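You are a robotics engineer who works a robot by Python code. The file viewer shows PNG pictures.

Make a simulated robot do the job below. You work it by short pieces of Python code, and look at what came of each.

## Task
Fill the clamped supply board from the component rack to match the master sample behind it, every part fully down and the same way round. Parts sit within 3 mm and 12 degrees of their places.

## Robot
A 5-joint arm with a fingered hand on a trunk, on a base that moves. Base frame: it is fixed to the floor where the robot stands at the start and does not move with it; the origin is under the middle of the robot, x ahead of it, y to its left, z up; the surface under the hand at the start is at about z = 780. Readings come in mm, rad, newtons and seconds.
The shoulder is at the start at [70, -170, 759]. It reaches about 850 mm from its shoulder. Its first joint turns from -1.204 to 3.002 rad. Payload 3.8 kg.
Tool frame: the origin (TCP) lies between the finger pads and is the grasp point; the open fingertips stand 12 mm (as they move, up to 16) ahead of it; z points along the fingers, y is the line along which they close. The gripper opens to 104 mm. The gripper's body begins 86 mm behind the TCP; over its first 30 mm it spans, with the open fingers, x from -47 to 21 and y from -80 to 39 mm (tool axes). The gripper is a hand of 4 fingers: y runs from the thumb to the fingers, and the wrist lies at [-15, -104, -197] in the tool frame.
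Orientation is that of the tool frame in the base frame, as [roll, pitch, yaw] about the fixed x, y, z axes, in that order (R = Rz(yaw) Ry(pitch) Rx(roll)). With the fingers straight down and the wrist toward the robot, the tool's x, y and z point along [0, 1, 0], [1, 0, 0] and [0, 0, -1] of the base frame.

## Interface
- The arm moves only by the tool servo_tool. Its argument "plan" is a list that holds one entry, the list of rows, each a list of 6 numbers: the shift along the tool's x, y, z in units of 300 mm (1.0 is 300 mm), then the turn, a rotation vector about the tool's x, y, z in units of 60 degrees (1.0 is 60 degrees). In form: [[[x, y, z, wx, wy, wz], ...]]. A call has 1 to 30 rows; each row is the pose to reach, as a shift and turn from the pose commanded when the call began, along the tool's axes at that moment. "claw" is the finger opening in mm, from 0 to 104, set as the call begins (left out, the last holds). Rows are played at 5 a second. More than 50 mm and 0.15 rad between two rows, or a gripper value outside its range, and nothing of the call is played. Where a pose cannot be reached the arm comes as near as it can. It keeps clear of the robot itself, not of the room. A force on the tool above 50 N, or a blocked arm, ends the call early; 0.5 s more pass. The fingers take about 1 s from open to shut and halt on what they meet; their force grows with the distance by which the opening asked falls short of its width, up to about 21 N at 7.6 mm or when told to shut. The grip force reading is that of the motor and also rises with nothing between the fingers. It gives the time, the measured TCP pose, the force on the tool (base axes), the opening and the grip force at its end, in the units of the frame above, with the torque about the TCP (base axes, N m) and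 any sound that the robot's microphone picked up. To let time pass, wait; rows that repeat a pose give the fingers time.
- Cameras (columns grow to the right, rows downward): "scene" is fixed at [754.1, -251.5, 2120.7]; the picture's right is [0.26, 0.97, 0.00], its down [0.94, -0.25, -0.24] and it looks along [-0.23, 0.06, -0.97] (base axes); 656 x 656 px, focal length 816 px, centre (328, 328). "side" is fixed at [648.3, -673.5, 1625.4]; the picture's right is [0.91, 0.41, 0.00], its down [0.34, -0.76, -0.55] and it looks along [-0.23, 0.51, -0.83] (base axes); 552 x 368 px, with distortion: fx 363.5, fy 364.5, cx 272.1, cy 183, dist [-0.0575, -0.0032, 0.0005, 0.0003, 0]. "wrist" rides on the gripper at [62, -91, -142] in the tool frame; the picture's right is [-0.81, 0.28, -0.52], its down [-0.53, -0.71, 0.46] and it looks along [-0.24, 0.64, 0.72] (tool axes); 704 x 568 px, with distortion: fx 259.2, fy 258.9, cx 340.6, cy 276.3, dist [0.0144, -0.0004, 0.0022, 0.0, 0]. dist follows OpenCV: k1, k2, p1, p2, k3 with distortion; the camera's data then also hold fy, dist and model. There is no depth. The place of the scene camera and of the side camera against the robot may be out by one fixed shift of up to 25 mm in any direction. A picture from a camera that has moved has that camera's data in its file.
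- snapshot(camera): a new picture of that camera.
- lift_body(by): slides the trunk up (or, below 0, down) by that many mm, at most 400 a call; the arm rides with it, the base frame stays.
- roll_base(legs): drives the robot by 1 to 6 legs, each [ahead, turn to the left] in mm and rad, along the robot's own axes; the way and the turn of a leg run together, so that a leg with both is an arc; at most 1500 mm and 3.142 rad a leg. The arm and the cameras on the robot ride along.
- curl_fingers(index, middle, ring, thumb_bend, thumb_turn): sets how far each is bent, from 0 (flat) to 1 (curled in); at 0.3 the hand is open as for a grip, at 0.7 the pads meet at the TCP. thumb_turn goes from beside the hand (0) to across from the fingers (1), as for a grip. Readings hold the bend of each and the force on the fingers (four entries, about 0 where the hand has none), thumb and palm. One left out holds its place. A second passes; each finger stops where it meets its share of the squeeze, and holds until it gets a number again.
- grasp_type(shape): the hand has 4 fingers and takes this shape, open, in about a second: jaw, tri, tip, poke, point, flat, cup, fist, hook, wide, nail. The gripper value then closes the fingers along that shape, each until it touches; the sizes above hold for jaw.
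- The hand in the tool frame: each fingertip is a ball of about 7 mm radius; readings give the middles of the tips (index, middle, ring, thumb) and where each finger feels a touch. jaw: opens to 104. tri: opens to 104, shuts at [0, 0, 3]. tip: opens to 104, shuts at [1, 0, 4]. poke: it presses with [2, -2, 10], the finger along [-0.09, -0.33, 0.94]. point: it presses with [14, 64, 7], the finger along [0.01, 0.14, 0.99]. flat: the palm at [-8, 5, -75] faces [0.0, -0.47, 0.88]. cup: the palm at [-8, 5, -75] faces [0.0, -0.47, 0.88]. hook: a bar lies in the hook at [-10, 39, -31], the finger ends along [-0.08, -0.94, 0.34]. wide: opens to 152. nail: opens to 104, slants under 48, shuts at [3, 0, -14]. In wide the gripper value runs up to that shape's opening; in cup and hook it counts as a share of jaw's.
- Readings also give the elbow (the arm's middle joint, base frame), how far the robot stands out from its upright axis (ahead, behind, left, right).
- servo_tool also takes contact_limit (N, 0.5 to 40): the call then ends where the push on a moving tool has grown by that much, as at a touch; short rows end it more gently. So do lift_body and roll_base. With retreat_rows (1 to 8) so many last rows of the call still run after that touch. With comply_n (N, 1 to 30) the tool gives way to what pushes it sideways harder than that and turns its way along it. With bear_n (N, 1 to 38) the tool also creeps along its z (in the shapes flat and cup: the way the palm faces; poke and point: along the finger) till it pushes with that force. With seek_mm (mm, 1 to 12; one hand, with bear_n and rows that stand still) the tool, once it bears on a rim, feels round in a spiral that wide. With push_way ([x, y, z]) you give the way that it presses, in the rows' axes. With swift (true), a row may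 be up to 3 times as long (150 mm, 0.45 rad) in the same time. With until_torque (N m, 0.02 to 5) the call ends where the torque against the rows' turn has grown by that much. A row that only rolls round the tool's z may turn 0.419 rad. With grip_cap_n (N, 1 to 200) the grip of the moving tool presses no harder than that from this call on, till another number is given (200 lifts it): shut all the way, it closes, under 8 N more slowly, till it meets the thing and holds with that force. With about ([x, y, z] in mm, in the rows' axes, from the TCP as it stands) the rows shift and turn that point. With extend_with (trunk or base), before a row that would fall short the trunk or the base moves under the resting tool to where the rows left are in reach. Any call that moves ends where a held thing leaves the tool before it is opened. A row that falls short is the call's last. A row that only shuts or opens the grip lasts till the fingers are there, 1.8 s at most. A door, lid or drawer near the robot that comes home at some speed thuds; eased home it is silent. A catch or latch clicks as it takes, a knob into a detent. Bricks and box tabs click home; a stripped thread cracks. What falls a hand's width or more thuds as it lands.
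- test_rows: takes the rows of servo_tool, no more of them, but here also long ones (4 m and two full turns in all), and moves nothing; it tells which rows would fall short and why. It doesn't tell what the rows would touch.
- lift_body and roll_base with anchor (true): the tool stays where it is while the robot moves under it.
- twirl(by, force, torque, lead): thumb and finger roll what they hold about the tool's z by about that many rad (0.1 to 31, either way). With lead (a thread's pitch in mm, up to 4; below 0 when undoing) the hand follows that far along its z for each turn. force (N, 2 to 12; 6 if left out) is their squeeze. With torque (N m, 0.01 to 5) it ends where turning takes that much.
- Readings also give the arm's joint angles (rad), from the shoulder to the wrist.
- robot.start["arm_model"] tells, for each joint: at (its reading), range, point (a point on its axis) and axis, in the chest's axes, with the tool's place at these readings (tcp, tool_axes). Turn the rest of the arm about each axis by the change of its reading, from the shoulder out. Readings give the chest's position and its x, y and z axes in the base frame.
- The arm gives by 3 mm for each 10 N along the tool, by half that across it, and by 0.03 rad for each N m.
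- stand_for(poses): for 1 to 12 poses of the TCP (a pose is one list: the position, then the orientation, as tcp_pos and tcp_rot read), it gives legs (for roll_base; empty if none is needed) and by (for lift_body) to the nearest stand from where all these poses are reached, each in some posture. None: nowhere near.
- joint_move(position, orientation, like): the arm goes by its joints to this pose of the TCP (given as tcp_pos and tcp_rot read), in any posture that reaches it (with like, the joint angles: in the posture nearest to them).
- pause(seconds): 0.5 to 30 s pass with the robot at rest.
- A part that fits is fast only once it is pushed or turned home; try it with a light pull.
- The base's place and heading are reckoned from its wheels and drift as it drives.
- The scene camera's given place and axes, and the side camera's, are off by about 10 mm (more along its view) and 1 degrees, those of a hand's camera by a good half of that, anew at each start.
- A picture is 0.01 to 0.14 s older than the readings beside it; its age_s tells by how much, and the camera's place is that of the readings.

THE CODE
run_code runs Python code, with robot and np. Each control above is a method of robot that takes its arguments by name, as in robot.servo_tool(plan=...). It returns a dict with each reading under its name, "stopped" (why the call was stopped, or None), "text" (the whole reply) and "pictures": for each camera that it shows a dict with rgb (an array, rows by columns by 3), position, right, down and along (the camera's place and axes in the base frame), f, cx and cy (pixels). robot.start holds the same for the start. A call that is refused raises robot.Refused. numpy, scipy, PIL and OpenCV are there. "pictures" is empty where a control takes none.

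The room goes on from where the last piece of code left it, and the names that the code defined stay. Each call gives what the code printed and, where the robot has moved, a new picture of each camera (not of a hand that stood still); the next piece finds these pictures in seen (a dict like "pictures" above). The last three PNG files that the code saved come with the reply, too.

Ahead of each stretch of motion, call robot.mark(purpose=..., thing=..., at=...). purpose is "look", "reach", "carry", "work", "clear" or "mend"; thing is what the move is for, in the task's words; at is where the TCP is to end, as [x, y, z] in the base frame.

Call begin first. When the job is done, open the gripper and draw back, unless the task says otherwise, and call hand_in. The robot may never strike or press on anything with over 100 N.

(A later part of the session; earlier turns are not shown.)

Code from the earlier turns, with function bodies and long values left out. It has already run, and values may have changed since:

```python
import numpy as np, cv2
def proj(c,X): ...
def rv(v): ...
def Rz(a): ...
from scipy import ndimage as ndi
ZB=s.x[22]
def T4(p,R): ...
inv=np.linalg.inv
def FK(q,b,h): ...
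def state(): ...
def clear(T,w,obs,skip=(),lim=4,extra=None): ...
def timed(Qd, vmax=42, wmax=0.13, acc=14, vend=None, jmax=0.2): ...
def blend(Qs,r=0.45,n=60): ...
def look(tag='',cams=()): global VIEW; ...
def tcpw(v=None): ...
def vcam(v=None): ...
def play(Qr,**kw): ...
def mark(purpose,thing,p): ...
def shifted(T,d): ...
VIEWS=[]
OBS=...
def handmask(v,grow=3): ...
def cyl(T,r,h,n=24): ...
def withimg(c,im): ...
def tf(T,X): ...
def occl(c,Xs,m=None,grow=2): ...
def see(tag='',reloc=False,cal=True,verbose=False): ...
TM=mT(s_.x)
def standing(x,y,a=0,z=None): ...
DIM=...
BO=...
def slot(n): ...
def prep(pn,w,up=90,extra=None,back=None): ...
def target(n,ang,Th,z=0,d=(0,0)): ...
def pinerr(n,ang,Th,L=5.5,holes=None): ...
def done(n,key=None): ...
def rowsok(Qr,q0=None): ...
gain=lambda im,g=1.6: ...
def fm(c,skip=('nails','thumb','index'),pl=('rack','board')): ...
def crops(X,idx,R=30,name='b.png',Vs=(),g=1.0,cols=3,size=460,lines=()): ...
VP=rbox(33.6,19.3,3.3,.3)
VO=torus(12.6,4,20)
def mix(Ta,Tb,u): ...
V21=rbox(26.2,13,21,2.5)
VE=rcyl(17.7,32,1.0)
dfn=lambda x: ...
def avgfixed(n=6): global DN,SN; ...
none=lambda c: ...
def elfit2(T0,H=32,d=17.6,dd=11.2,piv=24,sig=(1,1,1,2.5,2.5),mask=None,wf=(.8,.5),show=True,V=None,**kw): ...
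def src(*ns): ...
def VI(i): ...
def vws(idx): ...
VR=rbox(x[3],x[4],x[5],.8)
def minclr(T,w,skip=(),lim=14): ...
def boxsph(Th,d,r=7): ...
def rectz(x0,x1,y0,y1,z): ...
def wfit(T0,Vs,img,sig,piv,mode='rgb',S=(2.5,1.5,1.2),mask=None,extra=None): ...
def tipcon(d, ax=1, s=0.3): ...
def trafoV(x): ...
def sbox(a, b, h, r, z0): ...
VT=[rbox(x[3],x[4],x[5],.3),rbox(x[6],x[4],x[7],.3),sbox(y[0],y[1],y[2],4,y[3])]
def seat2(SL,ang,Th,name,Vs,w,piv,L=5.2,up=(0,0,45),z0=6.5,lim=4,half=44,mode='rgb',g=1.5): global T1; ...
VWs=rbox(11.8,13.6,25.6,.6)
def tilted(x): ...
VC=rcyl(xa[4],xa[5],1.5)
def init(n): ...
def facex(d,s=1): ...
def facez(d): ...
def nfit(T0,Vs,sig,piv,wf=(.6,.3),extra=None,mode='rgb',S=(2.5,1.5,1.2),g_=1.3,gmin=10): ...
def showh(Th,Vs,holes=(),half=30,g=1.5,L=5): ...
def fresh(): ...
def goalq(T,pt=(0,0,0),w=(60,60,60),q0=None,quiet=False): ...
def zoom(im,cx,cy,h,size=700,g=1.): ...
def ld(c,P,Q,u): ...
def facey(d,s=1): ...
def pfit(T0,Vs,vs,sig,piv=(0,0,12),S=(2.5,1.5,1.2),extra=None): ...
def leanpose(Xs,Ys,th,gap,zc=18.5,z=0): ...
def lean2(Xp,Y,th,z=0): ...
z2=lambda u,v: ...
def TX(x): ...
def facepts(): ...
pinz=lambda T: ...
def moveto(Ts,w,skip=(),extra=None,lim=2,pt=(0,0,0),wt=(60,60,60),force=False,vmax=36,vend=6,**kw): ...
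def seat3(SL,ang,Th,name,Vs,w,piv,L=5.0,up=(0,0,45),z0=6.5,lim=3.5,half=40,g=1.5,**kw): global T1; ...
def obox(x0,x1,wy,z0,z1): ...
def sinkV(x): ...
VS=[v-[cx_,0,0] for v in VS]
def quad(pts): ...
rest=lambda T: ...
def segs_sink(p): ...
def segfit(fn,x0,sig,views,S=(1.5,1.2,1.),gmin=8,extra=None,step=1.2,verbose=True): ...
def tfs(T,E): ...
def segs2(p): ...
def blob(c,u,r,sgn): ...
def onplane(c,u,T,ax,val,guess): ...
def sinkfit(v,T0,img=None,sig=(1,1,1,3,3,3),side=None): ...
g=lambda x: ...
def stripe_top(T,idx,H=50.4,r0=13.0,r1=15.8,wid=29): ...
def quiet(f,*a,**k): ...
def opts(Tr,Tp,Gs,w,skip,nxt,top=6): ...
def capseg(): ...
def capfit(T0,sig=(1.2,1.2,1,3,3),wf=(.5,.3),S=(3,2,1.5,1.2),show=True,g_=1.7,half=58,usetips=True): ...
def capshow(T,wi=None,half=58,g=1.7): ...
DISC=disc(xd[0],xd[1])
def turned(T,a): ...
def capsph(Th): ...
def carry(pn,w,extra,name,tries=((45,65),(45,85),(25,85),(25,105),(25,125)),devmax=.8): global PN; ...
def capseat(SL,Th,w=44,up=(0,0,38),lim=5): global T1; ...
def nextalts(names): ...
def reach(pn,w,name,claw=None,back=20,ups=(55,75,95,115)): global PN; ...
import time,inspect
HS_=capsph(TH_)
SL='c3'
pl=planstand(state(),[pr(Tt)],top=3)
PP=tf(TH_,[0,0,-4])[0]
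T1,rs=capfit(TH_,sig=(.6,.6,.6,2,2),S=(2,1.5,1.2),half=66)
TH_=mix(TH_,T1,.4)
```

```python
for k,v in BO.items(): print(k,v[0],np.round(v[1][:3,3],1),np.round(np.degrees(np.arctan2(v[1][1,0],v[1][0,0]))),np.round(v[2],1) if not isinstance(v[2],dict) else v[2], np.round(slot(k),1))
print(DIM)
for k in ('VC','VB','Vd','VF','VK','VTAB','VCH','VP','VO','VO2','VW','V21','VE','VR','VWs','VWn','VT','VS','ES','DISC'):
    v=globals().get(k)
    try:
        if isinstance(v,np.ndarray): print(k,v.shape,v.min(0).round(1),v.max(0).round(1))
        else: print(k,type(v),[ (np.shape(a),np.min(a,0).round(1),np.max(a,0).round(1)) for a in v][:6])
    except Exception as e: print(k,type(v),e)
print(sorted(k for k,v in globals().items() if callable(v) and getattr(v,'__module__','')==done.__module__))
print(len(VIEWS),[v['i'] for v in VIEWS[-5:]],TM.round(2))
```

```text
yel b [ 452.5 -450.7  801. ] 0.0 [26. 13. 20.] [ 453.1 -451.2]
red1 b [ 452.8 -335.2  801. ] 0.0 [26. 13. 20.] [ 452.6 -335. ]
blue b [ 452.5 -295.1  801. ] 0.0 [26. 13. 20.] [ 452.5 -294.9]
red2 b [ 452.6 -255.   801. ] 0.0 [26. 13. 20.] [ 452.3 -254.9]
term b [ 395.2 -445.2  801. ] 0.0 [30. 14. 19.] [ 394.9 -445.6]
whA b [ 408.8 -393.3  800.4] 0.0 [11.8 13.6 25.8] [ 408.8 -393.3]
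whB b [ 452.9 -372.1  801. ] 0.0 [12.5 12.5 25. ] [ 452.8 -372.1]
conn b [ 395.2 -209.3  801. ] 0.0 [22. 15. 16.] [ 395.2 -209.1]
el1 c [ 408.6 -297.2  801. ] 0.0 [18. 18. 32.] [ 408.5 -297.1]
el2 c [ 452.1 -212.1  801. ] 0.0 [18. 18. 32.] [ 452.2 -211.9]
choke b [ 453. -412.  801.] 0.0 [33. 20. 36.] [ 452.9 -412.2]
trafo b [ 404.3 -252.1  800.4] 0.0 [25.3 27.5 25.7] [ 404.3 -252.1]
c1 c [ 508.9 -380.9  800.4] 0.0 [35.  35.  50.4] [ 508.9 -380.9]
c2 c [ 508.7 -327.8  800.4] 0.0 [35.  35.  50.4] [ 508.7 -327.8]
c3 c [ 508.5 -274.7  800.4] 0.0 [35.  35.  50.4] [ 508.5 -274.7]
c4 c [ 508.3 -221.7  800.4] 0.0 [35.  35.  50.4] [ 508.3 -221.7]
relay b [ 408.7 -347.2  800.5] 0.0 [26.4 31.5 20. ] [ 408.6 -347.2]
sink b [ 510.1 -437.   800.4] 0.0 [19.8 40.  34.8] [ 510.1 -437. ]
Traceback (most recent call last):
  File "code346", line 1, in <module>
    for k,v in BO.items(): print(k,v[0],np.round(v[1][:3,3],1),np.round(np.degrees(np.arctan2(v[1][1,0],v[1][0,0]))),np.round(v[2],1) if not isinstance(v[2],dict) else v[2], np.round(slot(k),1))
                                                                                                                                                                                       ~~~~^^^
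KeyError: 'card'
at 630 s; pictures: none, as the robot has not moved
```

```python
print([ (k,v[0],np.round(v[1][:3,3],1),v[2]) for k,v in BO.items() if k in('card','fuse')])
print(DIM)
for k in ('VC','VB','Vd','VF','VK','VTAB','VCH','VP','VO','VO2','VW','V21','VE','VR','VWs','VWn','VT','VS','ES','DISC'):
    v=globals().get(k)
    try:
        if isinstance(v,np.ndarray): print(k,v.shape,v.min(0).round(1),v.max(0).round(1))
        else: print(k,type(v),[ (np.shape(a),np.min(a,0).round(1),np.max(a,0).round(1)) for a in v][:6])
    except Exception as e: print(k,type(v),e)
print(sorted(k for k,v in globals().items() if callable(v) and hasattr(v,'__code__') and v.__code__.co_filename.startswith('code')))
print(len(VIEWS),[v['i'] for v in VIEWS[-5:]],TM.round(2))
```

```text
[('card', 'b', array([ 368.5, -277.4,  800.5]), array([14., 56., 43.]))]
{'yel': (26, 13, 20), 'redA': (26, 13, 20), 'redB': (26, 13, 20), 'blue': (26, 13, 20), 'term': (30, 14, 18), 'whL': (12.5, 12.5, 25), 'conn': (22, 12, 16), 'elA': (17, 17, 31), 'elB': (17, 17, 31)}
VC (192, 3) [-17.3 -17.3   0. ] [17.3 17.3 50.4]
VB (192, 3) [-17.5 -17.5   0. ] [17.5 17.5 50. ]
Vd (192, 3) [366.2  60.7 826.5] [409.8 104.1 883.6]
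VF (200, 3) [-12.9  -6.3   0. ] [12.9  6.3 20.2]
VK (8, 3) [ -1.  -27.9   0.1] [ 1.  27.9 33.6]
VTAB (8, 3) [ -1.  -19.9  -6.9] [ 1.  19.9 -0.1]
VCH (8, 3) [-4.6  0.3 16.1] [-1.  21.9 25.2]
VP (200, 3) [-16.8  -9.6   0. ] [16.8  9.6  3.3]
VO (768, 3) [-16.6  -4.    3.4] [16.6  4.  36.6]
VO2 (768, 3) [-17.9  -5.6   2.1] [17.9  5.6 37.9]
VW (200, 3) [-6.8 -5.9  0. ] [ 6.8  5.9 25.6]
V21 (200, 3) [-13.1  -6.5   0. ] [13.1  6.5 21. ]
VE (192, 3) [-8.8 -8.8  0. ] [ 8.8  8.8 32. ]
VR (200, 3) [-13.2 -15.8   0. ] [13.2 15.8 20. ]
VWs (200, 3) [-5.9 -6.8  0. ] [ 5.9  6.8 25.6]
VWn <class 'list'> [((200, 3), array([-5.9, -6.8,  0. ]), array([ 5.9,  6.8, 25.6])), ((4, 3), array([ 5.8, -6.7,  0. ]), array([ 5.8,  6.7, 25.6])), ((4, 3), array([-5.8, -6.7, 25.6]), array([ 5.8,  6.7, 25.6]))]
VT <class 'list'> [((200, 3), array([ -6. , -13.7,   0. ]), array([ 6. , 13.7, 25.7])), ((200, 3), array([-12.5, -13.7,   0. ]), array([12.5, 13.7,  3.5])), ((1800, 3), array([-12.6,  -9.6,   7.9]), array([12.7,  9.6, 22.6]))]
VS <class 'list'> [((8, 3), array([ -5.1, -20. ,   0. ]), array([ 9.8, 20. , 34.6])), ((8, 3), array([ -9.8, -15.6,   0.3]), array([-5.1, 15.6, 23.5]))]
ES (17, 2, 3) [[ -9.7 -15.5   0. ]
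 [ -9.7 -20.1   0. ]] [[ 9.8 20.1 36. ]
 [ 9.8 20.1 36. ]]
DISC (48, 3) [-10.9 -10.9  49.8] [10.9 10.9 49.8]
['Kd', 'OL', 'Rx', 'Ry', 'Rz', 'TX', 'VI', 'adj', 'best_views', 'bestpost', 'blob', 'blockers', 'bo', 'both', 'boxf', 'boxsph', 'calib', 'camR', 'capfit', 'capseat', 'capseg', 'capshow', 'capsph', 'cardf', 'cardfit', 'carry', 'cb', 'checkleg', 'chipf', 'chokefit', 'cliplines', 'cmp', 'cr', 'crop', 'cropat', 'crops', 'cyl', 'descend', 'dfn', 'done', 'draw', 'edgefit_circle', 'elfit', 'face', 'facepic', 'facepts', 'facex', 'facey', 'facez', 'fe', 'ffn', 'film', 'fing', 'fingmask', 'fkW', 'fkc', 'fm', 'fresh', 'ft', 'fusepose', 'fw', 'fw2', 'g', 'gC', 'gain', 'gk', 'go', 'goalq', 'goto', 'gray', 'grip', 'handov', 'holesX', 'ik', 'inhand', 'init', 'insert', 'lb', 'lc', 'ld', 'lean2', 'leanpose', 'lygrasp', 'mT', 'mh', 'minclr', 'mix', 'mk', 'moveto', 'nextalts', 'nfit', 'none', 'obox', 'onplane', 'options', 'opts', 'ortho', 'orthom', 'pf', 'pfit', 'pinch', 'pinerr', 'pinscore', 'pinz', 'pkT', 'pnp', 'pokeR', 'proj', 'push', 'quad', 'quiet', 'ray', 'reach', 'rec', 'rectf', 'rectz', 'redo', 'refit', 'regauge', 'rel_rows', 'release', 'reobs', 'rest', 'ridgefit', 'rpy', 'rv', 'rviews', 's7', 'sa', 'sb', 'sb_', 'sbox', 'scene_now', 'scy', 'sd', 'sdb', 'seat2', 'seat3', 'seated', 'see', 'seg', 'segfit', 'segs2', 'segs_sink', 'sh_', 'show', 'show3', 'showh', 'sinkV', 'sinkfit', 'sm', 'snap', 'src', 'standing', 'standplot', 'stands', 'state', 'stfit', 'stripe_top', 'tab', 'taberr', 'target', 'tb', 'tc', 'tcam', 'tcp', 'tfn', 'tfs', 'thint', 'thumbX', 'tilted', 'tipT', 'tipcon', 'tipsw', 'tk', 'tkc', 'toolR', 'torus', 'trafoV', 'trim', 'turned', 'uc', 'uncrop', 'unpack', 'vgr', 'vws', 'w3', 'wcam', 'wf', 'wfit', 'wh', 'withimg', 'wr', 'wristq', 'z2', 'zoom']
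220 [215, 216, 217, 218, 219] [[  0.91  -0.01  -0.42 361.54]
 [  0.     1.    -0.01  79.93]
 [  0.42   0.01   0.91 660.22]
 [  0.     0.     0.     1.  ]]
at 630 s; pictures: none, as the robot has not moved
```

```python
def chk(n,Vs,ang,idx,sig=(1,1,2,2,2,3),T0=None,verbose=False):
    P0=standing(*slot(n),0,ZB) if T0 is None else T0
    g=lambda x:T4(P0[:3,3]+x[:3],rv(np.radians(x[3:]))@P0[:3,:3]@Rz(np.radians(ang))); vs=[]
    X=P0[:3,3]+[0,0,12]
    for i in idx:
        c=vcam(VIEWS[i]); d=np.linalg.norm((X-c['position'])[:2])
        hide=[k for k in OBS if (k.startswith('B_') and k!='B_'+n) and np.linalg.norm((OBS[k][1][:3,3]-c['position'])[:2])<d]
        c=withimg(c,gain(c['rgb'],1.3))
        vs.append((c,occl(c,hide,handmask(VIEWS[i])) if hide else handmask(VIEWS[i]),1))
    print(n,end=' '); x=fitn(lambda x:[tf(g(x),V) for V in Vs],np.zeros(6),sig,vs,S=(2,1.5,1.2),gmin=10); return g(x)
IDX=[198,200,202,207,209,211,216,217,219]
MOD={'yel':([V21],0),'red1':([V21],0),'blue':([V21],0),'red2':([V21],0),'el1':([VE],0),'el2':([VE],0),'relay':([VR],0),'whA':([VWs],0),'whB':([VWs],0),'trafo':(VT,0),'choke':([VP,VO],0),'c1':([VC,DISC],0),'c2':([VC,DISC],0),'c3':([VC,DISC],0),'c4':([VC,DISC],0),'sink':(VS,0)}
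FT={}
for n,(Vs,a) in MOD.items():
    idx=[i for i in IDX if not(n=='c1' and i<202) and not(n=='c2' and i<211) and not(n=='c3' and i<219)]
    try: FT[n]=chk(n,Vs,a,idx)
    except Exception as e: print(n,'ERR',e)
```

```text
yel ERR ufunc 'subtract' did not contain a loop with signature matching types (dtype('<U6'), dtype('float64')) -> None
red1 ERR ufunc 'subtract' did not contain a loop with signature matching types (dtype('<U6'), dtype('float64')) -> None
blue ERR ufunc 'subtract' did not contain a loop with signature matching types (dtype('<U6'), dtype('float64')) -> None
red2 ERR ufunc 'subtract' did not contain a loop with signature matching types (dtype('<U4'), dtype('float64')) -> None
el1 ERR ufunc 'subtract' did not contain a loop with signature matching types (dtype('<U6'), dtype('float64')) -> None
el2 ERR ufunc 'subtract' did not contain a loop with signature matching types (dtype('<U6'), dtype('float64')) -> None
relay ERR ufunc 'subtract' did not contain a loop with signature matching types (dtype('<U6'), dtype('float64')) -> None
whA ERR ufunc 'subtract' did not contain a loop with signature matching types (dtype('<U6'), dtype('float64')) -> None
whB ERR ufunc 'subtract' did not contain a loop with signature matching types (dtype('<U6'), dtype('float64')) -> None
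trafo ERR ufunc 'subtract' did not contain a loop with signature matching types (dtype('<U6'), dtype('float64')) -> None
choke ERR ufunc 'subtract' did not contain a loop with signature matching types (dtype('<U6'), dtype('float64')) -> None
c1 ERR ufunc 'subtract' did not contain a loop with signature matching types (dtype('<U6'), dtype('float64')) -> None
c2 ERR ufunc 'subtract' did not contain a loop with signature matching types (dtype('<U6'), dtype('float64')) -> None
c3 ERR ufunc 'subtract' did not contain a loop with signature matching types (dtype('<U6'), dtype('float64')) -> None
c4 ERR ufunc 'subtract' did not contain a loop with signature matching types (dtype('<U4'), dtype('float64')) -> None
sink ERR ufunc 'subtract' did not contain a loop with signature matching types (dtype('<U6'), dtype('float64')) -> None
at 630 s; pictures: none, as the robot has not moved
```

```python
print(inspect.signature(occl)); 
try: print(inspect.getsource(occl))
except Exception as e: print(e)
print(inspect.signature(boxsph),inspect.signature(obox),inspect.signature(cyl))
def obsV(k):
    t,T,d=OBS[k][:3]; d=np.array(d,float)
    if t=='c':
        a=np.linspace(0,2*np.pi,24,endpoint=False); V=np.r_[np.c_[d[0]/2*np.cos(a),d[1]/2*np.sin(a),0*a],np.c_[d[0]/2*np.cos(a),d[1]/2*np.sin(a),0*a+d[2]]]
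    else: V=np.array([[x*d[0]/2,y*d[1]/2,z*d[2]] for x in(-1,1) for y in(-1,1) for z in(0,1)])
    return tf(T,V)
def chk(n,Vs,ang,idx,sig=(1,1,2,2,2,3),T0=None,verbose=False):
    P0=standing(*slot(n),0,ZB) if T0 is None else T0
    g=lambda x:T4(P0[:3,3]+x[:3],rv(np.radians(x[3:]))@P0[:3,:3]@Rz(np.radians(ang))); vs=[]
    X=P0[:3,3]+[0,0,12]
    for i in idx:
        c=vcam(VIEWS[i]); d=np.linalg.norm((X-c['position'])[:2])
        hide=[obsV(k) for k in OBS if (k.startswith('B_') and k!='B_'+n) and np.linalg.norm((OBS[k][1][:3,3]-c['position'])[:2])<d]
        c=withimg(c,gain(c['rgb'],1.3))
        vs.append((c,occl(c,hide,handmask(VIEWS[i])) if hide else handmask(VIEWS[i]),1))
    print(n,end=' '); x=fitn(lambda x:[tf(g(x),V) for V in Vs],np.zeros(6),sig,vs,S=(2,1.5,1.2),gmin=10); return g(x)
for n,(Vs,a) in MOD.items():
    idx=[i for i in IDX if not(n=='c1' and i<202) and not(n=='c2' and i<211) and not(n=='c3' and i<219)]
    try: FT[n]=chk(n,Vs,a,idx)
    except Exception as e: print(n,'ERR',e)
```

```text
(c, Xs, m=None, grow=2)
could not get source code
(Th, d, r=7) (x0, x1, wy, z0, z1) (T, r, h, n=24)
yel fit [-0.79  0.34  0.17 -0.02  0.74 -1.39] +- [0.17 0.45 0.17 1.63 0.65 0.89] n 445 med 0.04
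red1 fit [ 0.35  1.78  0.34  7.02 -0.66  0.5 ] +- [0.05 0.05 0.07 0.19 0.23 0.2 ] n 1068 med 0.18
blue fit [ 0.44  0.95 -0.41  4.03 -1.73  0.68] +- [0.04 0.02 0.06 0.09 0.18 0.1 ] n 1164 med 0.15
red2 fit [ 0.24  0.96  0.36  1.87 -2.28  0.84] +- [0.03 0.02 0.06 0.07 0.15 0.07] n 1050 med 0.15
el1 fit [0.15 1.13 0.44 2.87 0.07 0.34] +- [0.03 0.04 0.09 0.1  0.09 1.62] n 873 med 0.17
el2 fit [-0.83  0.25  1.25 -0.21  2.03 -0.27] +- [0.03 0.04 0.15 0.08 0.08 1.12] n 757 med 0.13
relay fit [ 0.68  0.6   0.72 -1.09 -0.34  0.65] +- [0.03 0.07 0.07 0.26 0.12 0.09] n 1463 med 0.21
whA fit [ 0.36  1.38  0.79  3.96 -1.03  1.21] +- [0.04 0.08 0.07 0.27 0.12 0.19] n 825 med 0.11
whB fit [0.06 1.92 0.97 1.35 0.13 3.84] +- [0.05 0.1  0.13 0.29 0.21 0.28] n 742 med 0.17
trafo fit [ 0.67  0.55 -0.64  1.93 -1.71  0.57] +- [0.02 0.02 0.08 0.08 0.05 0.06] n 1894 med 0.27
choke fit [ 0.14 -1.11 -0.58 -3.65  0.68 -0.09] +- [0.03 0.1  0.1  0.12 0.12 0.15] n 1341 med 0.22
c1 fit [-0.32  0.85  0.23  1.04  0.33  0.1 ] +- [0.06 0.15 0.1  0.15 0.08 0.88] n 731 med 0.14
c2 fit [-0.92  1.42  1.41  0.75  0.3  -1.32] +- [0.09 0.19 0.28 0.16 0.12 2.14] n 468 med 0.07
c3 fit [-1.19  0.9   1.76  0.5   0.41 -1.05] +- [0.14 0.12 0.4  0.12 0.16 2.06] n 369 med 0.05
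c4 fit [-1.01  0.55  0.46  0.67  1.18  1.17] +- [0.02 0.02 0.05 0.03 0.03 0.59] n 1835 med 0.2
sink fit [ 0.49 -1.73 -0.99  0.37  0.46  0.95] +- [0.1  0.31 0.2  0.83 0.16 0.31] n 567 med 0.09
at 630 s; pictures: none, as the robot has not moved
```

```python
X=np.array([452.6,-315,810]); Vs=[tf(standing(*slot(n),0,ZB),V21) for n in('red1','blue','red2')]+[tf(standing(*slot('whB'),0,ZB),VWs)]
crops(X,[198,200,202,209,211,217],R=42,Vs=Vs,g=1.3,size=540,name='a.png')
X=np.array([408.6,-345,810]); Vs=[tf(standing(*slot('relay'),0,ZB),VR),tf(standing(*slot('el1'),0,ZB),VE),tf(standing(*slot('whA'),0,ZB),VWs)]
crops(X,[198,200,202,209,211,219],R=50,Vs=Vs,g=1.4,size=540,name='b.png')
```

```text
at 630 s; pictures: a.png, b.png
```

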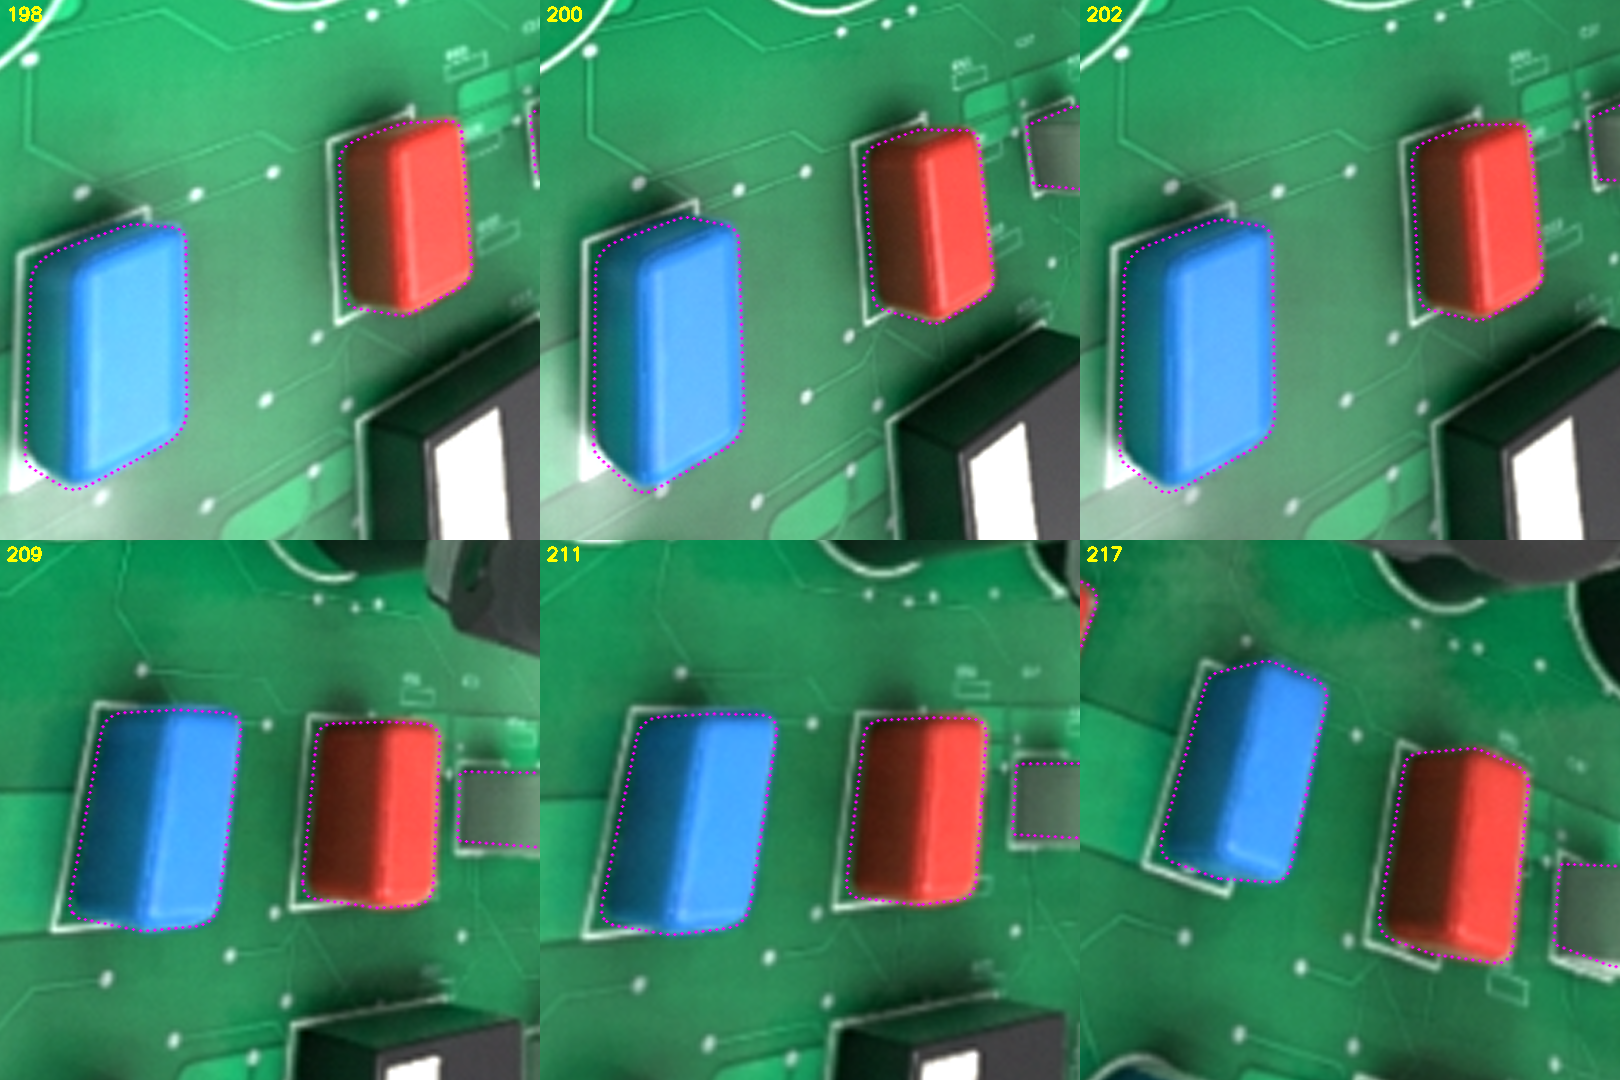

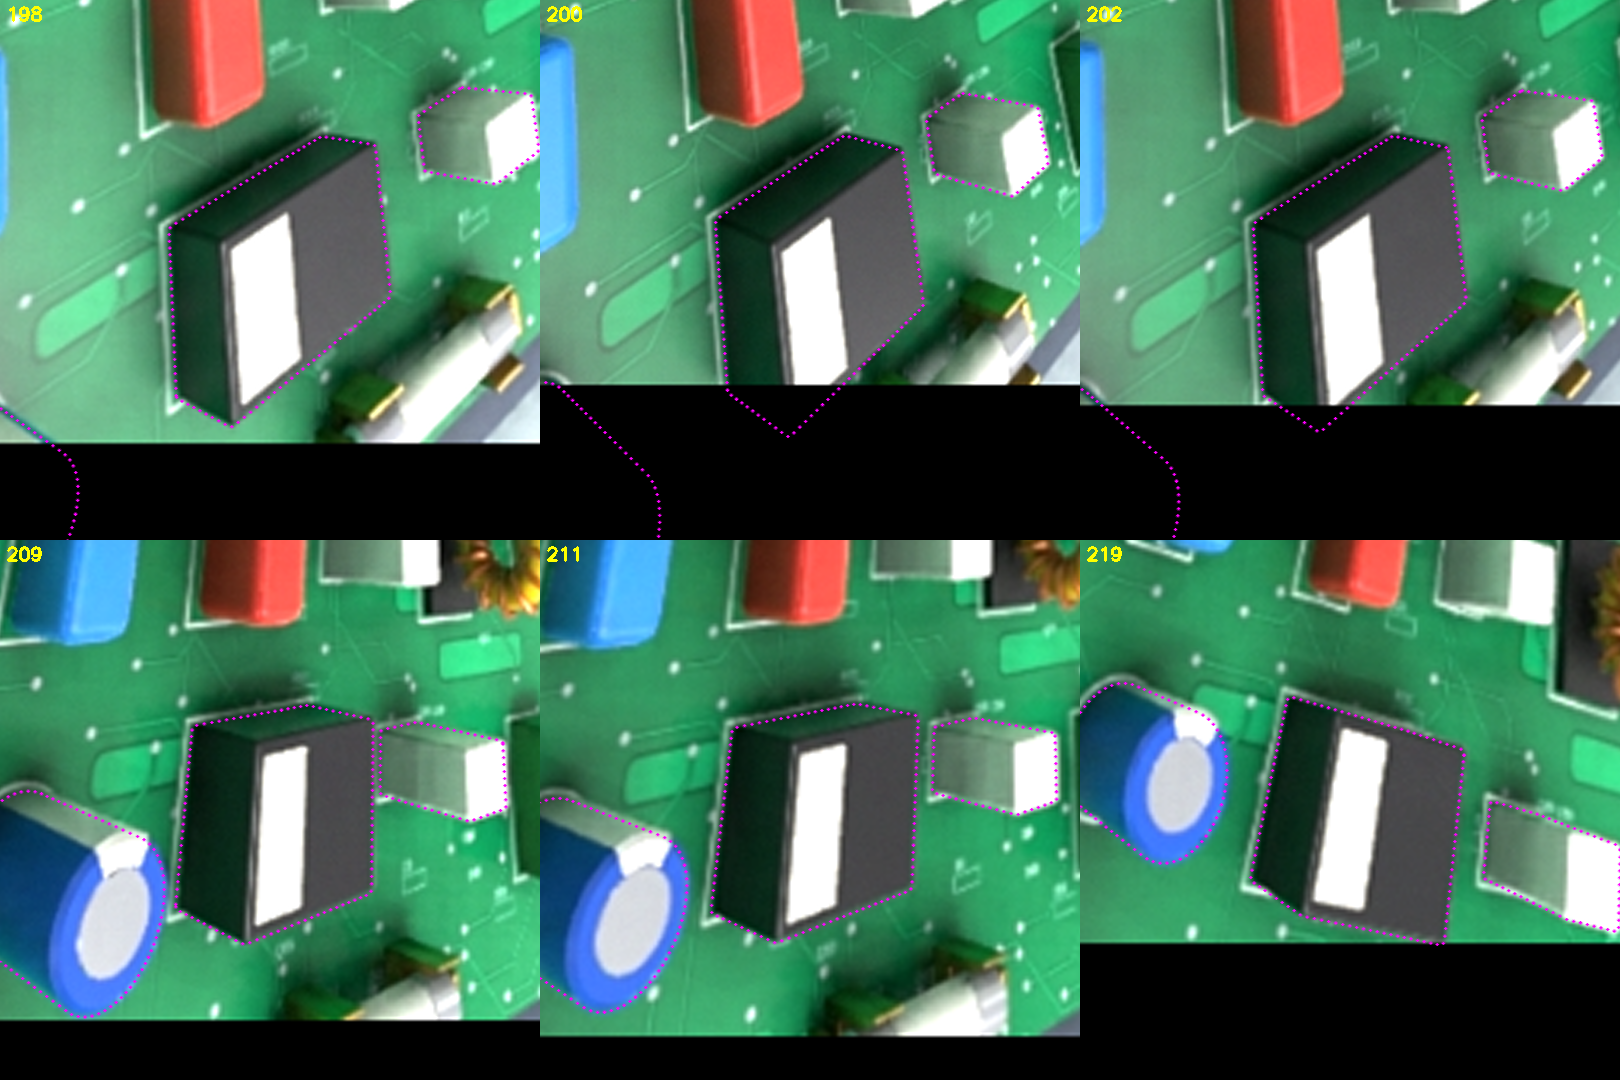

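```python
S_=lambda n,V,a=0:tf(standing(*slot(n),a,ZB),V)
X=np.array([452.6,-410,815]); Vs=[S_('whB',VWs),S_('choke',VP),S_('choke',VO),S_('yel',V21)]
crops(X,[198,202,207,211,217,219],R=42,Vs=Vs,g=1.3,size=540,name='a.png')
X=np.array([420,-235,812]); Vs=[S_('trafo',v) for v in VT]+[S_('el2',VE),S_('red2',V21)]
crops(X,[207,216,217,219],R=55,Vs=Vs,g=1.4,size=700,cols=2,name='b.png')
X=np.array([508,-300,825]); Vs=[S_(n,v) for n in('c1','c2','c3','c4') for v in (VC,DISC)]+[S_('sink',v) for v in VS]
crops(X,[211,216,217,219],R=105,Vs=Vs,g=1.4,size=800,cols=2,name='c.png')
```

```text
at 630 s; pictures: a.png, b.png, c.png
```

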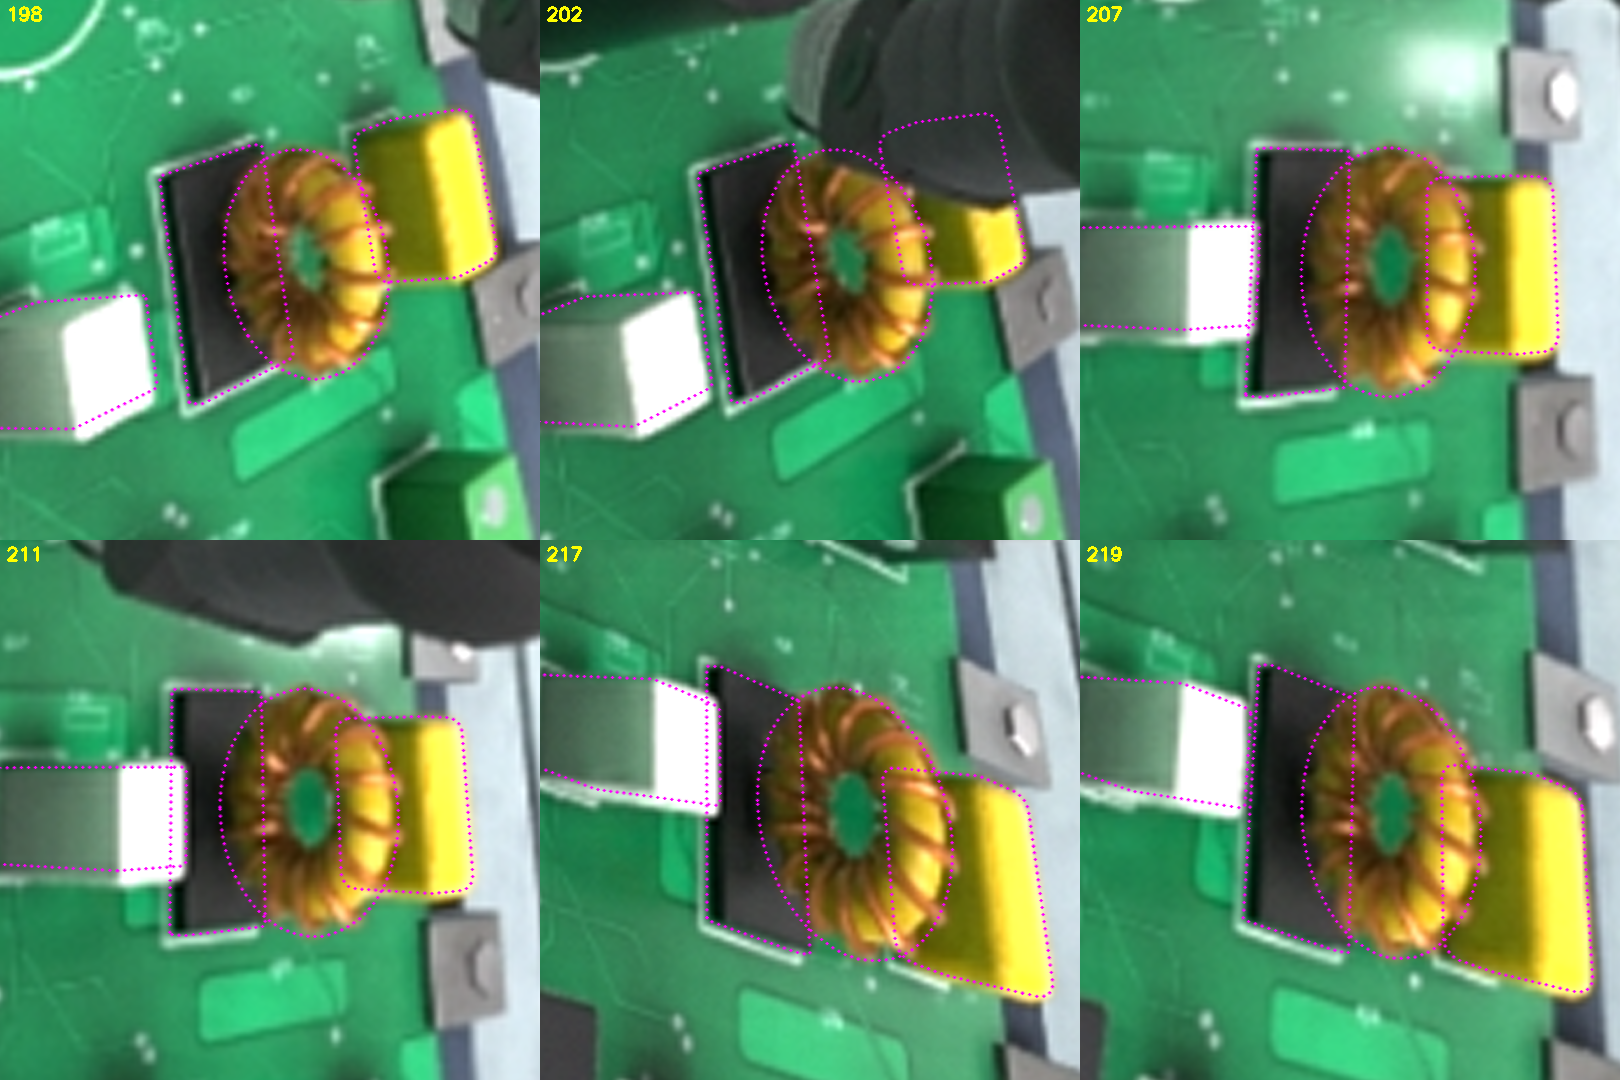

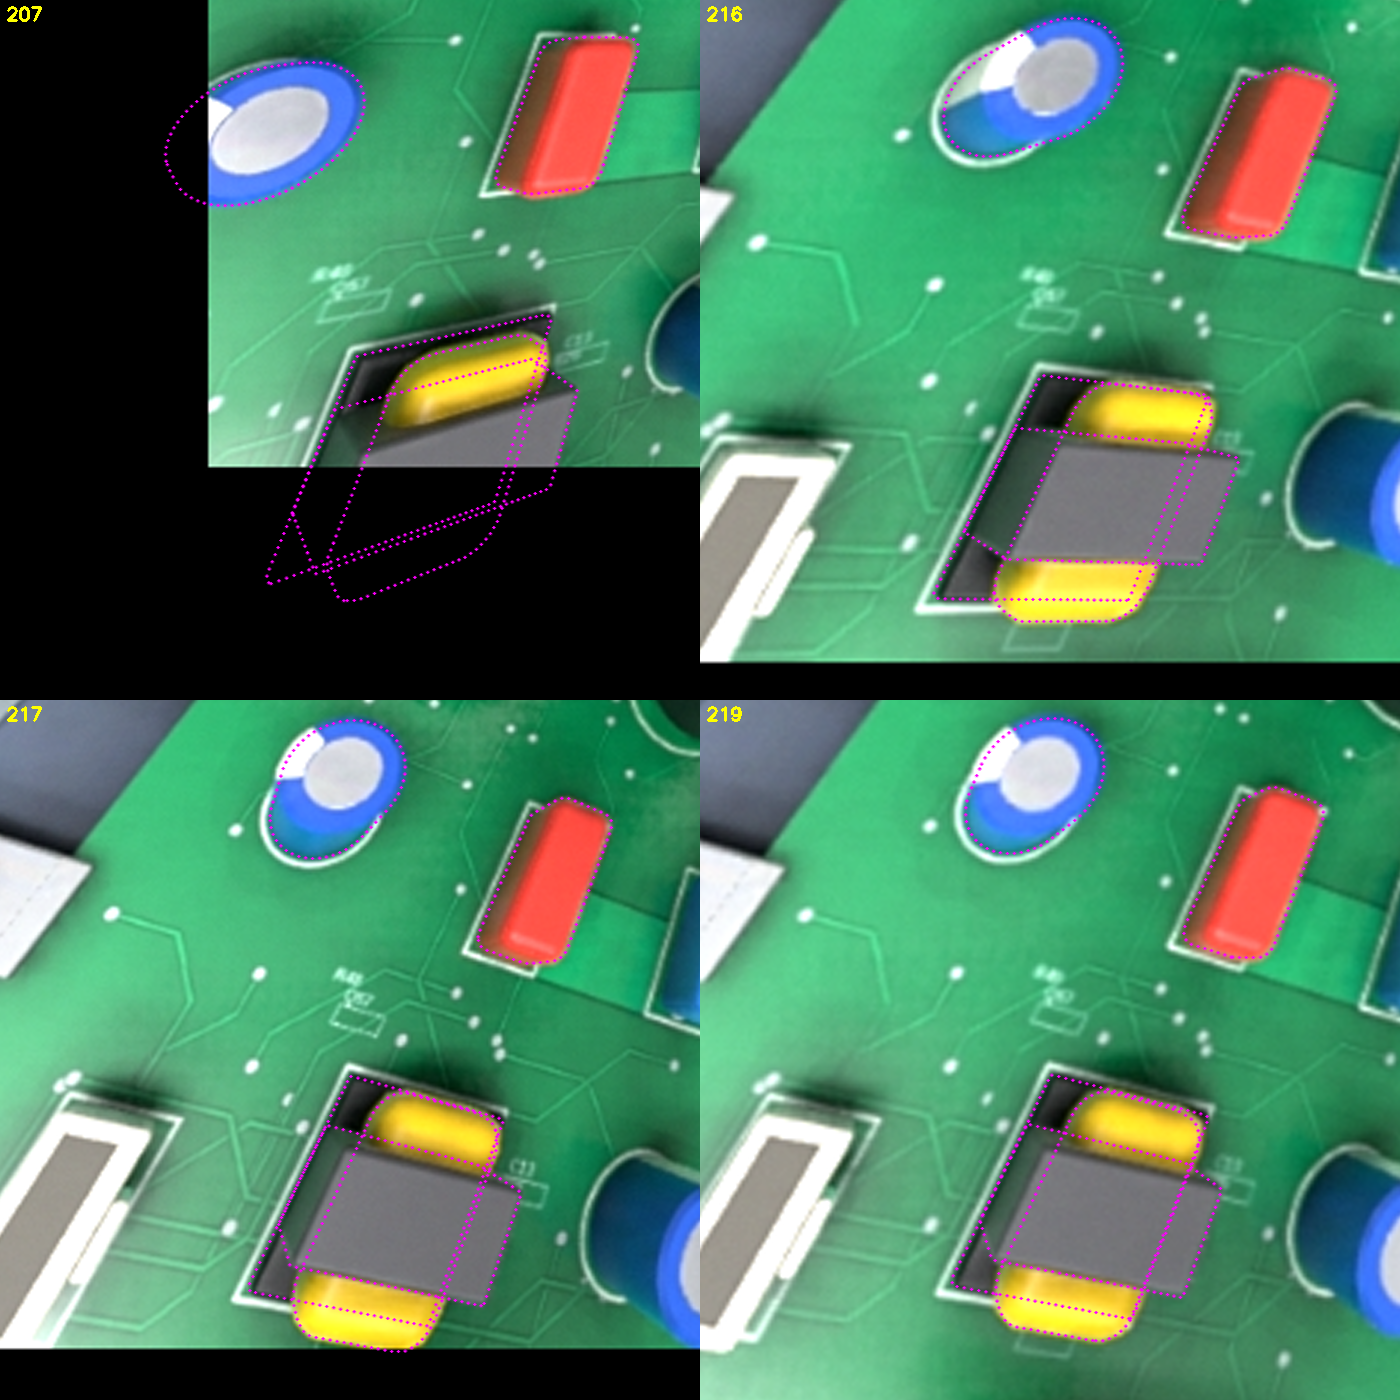

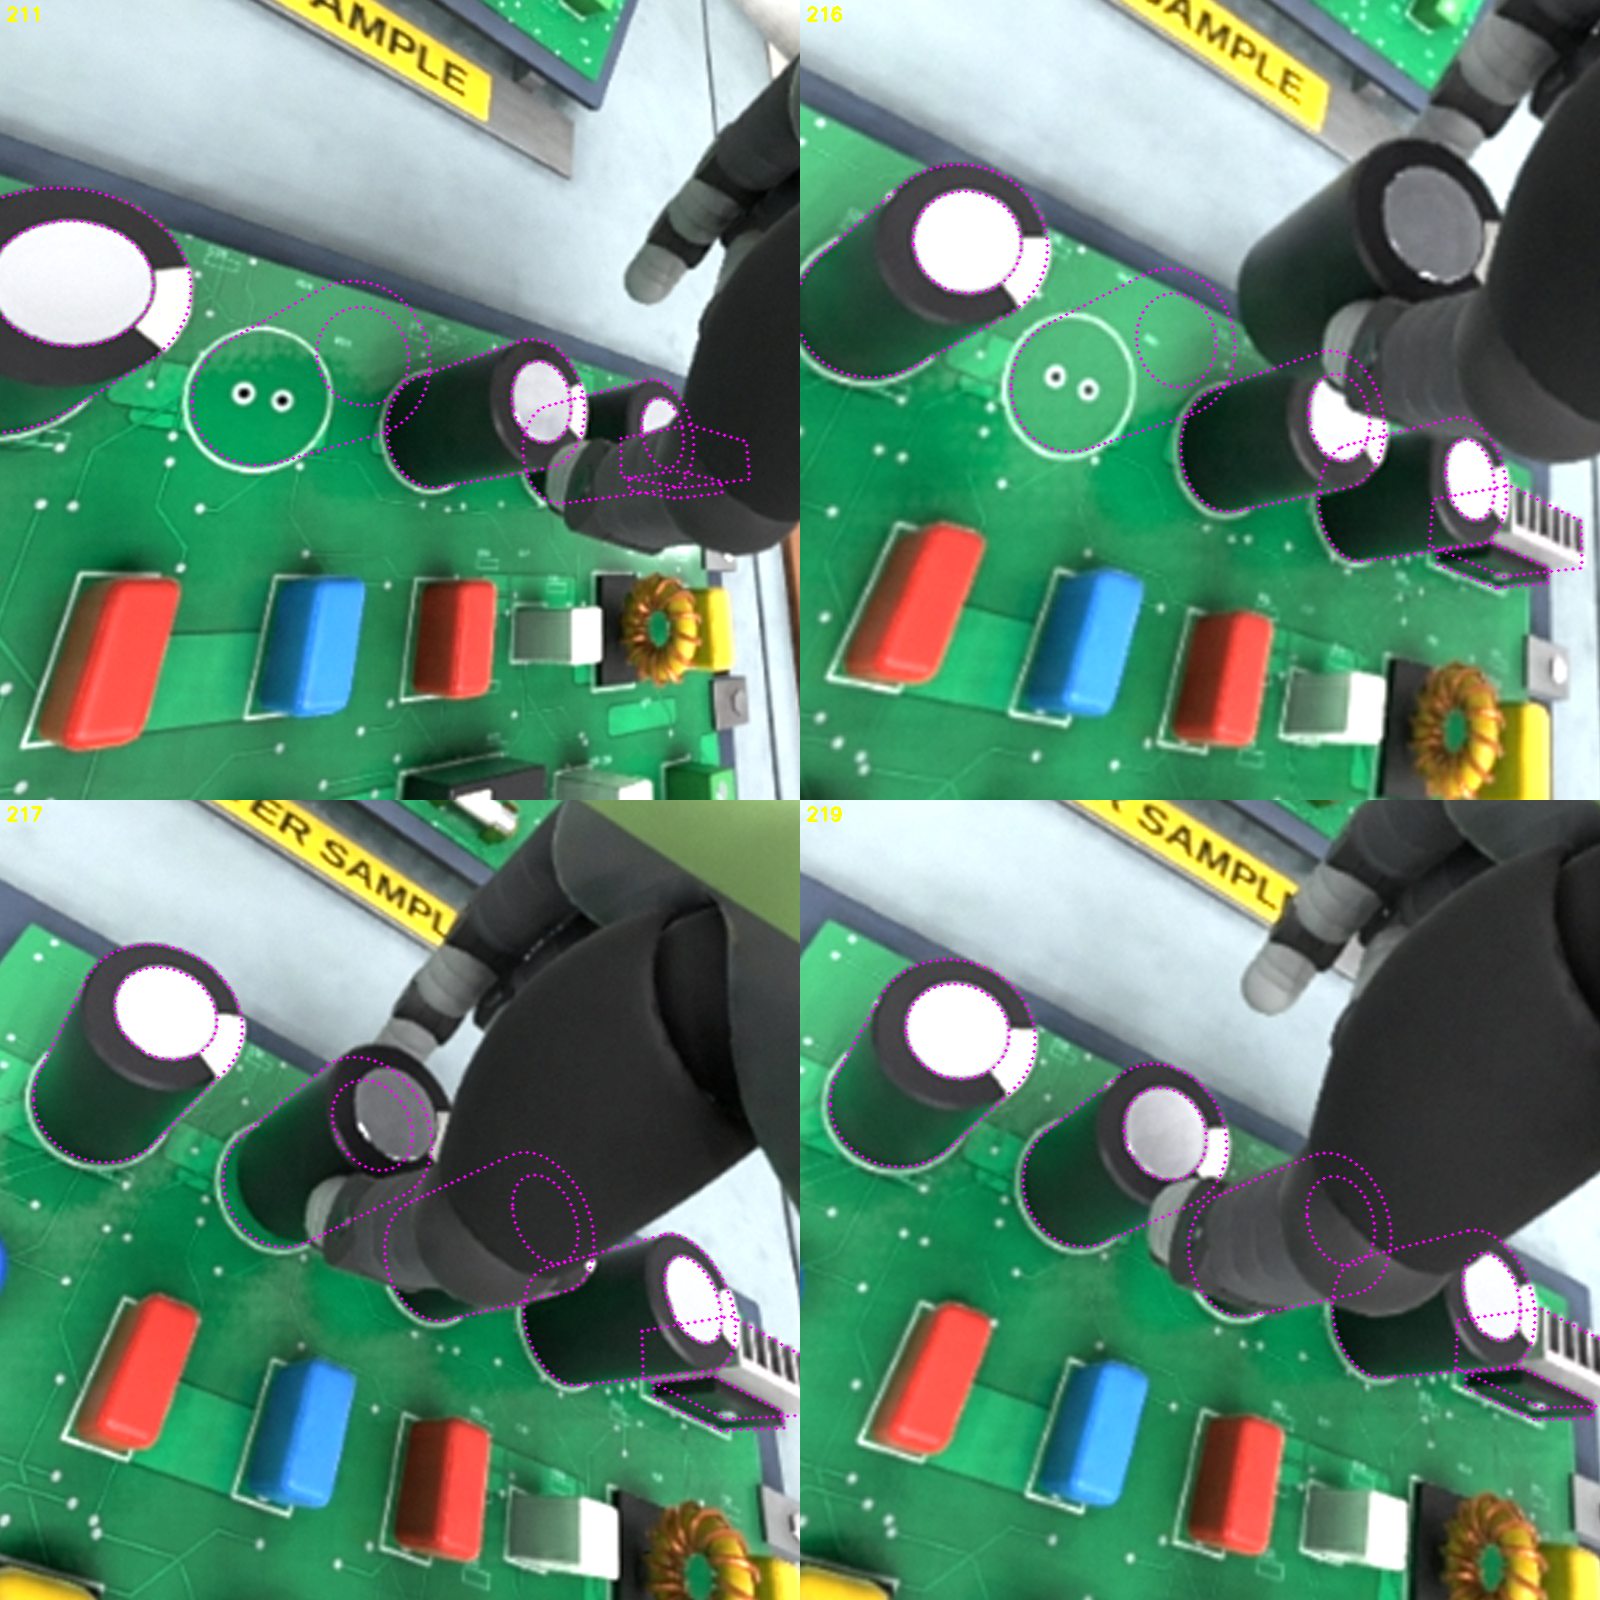

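```python
st=state(); c0=vcam(VIEW); Tw=tcpw(); hm=handmask(VIEW)
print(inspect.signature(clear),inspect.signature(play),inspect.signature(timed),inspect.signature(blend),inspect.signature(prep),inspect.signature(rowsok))
pts=np.array([[*slot(n),812] for n in MOD]+[[*slot('term'),812],[*slot('conn'),812],[368.5,-277,820],[368,-380,812]])
mp=tf(TM,pts)
def vis(T,P):
    Q=tf(Tw@inv(T),P); ok=(Q-c0['position'])@c0['along']>30; u=proj(c0,Q)
    ok&=(u[:,0]>20)&(u[:,0]<684)&(u[:,1]>20)&(u[:,1]<548); ui=np.clip(u.round().astype(int),0,[703,567]); ok&=~ndi.binary_dilation(hm[::4,::4],iterations=3)[ui[:,1]//4,ui[:,0]//4]
    return ok
rng=np.random.default_rng(0); L=[]
for k in range(30000):
    q=rng.uniform([-.9,.4,1.1,-1.5,1.0],[.2,1.3,1.9,-.3,2.1]); T=FK(q,st[:3],st[3]); p=T[:3,3]
    if not(955<p[2]<1010 and -130<p[1]<10 and 350<p[0]<500): continue
    L.append((vis(T,pts).sum()+.3*vis(T,mp).sum()-3*np.abs(q-st[4:]).max()-np.linalg.norm(q-st[4:]),vis(T,pts).sum(),vis(T,mp).sum(),q,T))
L.sort(key=lambda t:-t[0])
for l in L[:8]: print(round(l[0],1),l[1],l[2],l[3].round(2),l[4][:3,3].round(),l[4][:3,2].round(2),l[4][:3,1].round(2))
print(len(L),st.round(2))
```

```text
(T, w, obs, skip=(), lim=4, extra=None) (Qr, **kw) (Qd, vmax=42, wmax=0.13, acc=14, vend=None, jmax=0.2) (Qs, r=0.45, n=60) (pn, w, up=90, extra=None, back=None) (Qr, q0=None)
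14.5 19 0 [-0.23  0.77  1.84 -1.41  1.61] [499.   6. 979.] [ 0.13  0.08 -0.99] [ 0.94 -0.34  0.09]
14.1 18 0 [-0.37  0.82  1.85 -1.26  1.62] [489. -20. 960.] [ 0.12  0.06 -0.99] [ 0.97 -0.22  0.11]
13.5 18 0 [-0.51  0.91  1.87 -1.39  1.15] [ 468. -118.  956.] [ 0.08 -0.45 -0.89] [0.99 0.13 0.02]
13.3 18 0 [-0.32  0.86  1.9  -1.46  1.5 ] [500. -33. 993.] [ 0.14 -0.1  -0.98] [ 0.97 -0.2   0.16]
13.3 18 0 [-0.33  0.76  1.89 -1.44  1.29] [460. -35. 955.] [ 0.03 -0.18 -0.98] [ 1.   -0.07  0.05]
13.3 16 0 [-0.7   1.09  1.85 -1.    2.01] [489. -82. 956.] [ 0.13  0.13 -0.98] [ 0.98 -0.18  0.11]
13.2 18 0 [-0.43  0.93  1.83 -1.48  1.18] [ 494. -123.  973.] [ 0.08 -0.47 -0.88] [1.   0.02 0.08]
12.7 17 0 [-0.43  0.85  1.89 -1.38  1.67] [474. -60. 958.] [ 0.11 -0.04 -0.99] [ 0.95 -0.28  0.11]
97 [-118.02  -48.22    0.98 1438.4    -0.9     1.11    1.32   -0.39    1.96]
at 630 s; pictures: none, as the robot has not moved
```

```python
qe=L[0][3]; st=state()
qa=goalq(shifted(tcpw(),[0,8,22]),w=(10,10,10),quiet=True)
Qr=timed(blend([st[4:],qa,qe]))
Ts=[FK(q,st[:3],st[3]) for q in Qr]
print(len(Qr)); print(np.array([T[:3,3] for T in Ts]).round()); print(Qr.round(2))
print([fm(clear(T,90,OBS,lim=15)) for T in Ts])
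ok=rowsok(Qr); print(ok)
```

```text
11
[[ 510. -275.  892.]
 [ 510. -270.  904.]
 [ 513. -238.  908.]
 [ 517. -198.  910.]
 [ 518. -159.  915.]
 [ 517. -120.  925.]
 [ 514.  -82.  937.]
 [ 509.  -45.  952.]
 [ 504.  -16.  966.]
 [ 500.    0.  976.]
 [ 499.    6.  979.]]
[[-0.93  1.13  1.34 -0.4   1.99]
 [-1.    1.2   1.4  -0.43  2.08]
 [-0.93  1.18  1.48 -0.57  2.07]
 [-0.81  1.11  1.54 -0.72  1.99]
 [-0.69  1.04  1.61 -0.86  1.91]
 [-0.58  0.97  1.66 -1.    1.84]
 [-0.47  0.91  1.72 -1.13  1.77]
 [-0.37  0.85  1.77 -1.25  1.7 ]
 [-0.29  0.8   1.81 -1.34  1.65]
 [-0.25  0.78  1.84 -1.4   1.62]
 [-0.23  0.77  1.84 -1.41  1.61]]
[[], [], [], [], [], [], [], [], [], [], []]
True
at 630 s; pictures: scene, wrist, side
```

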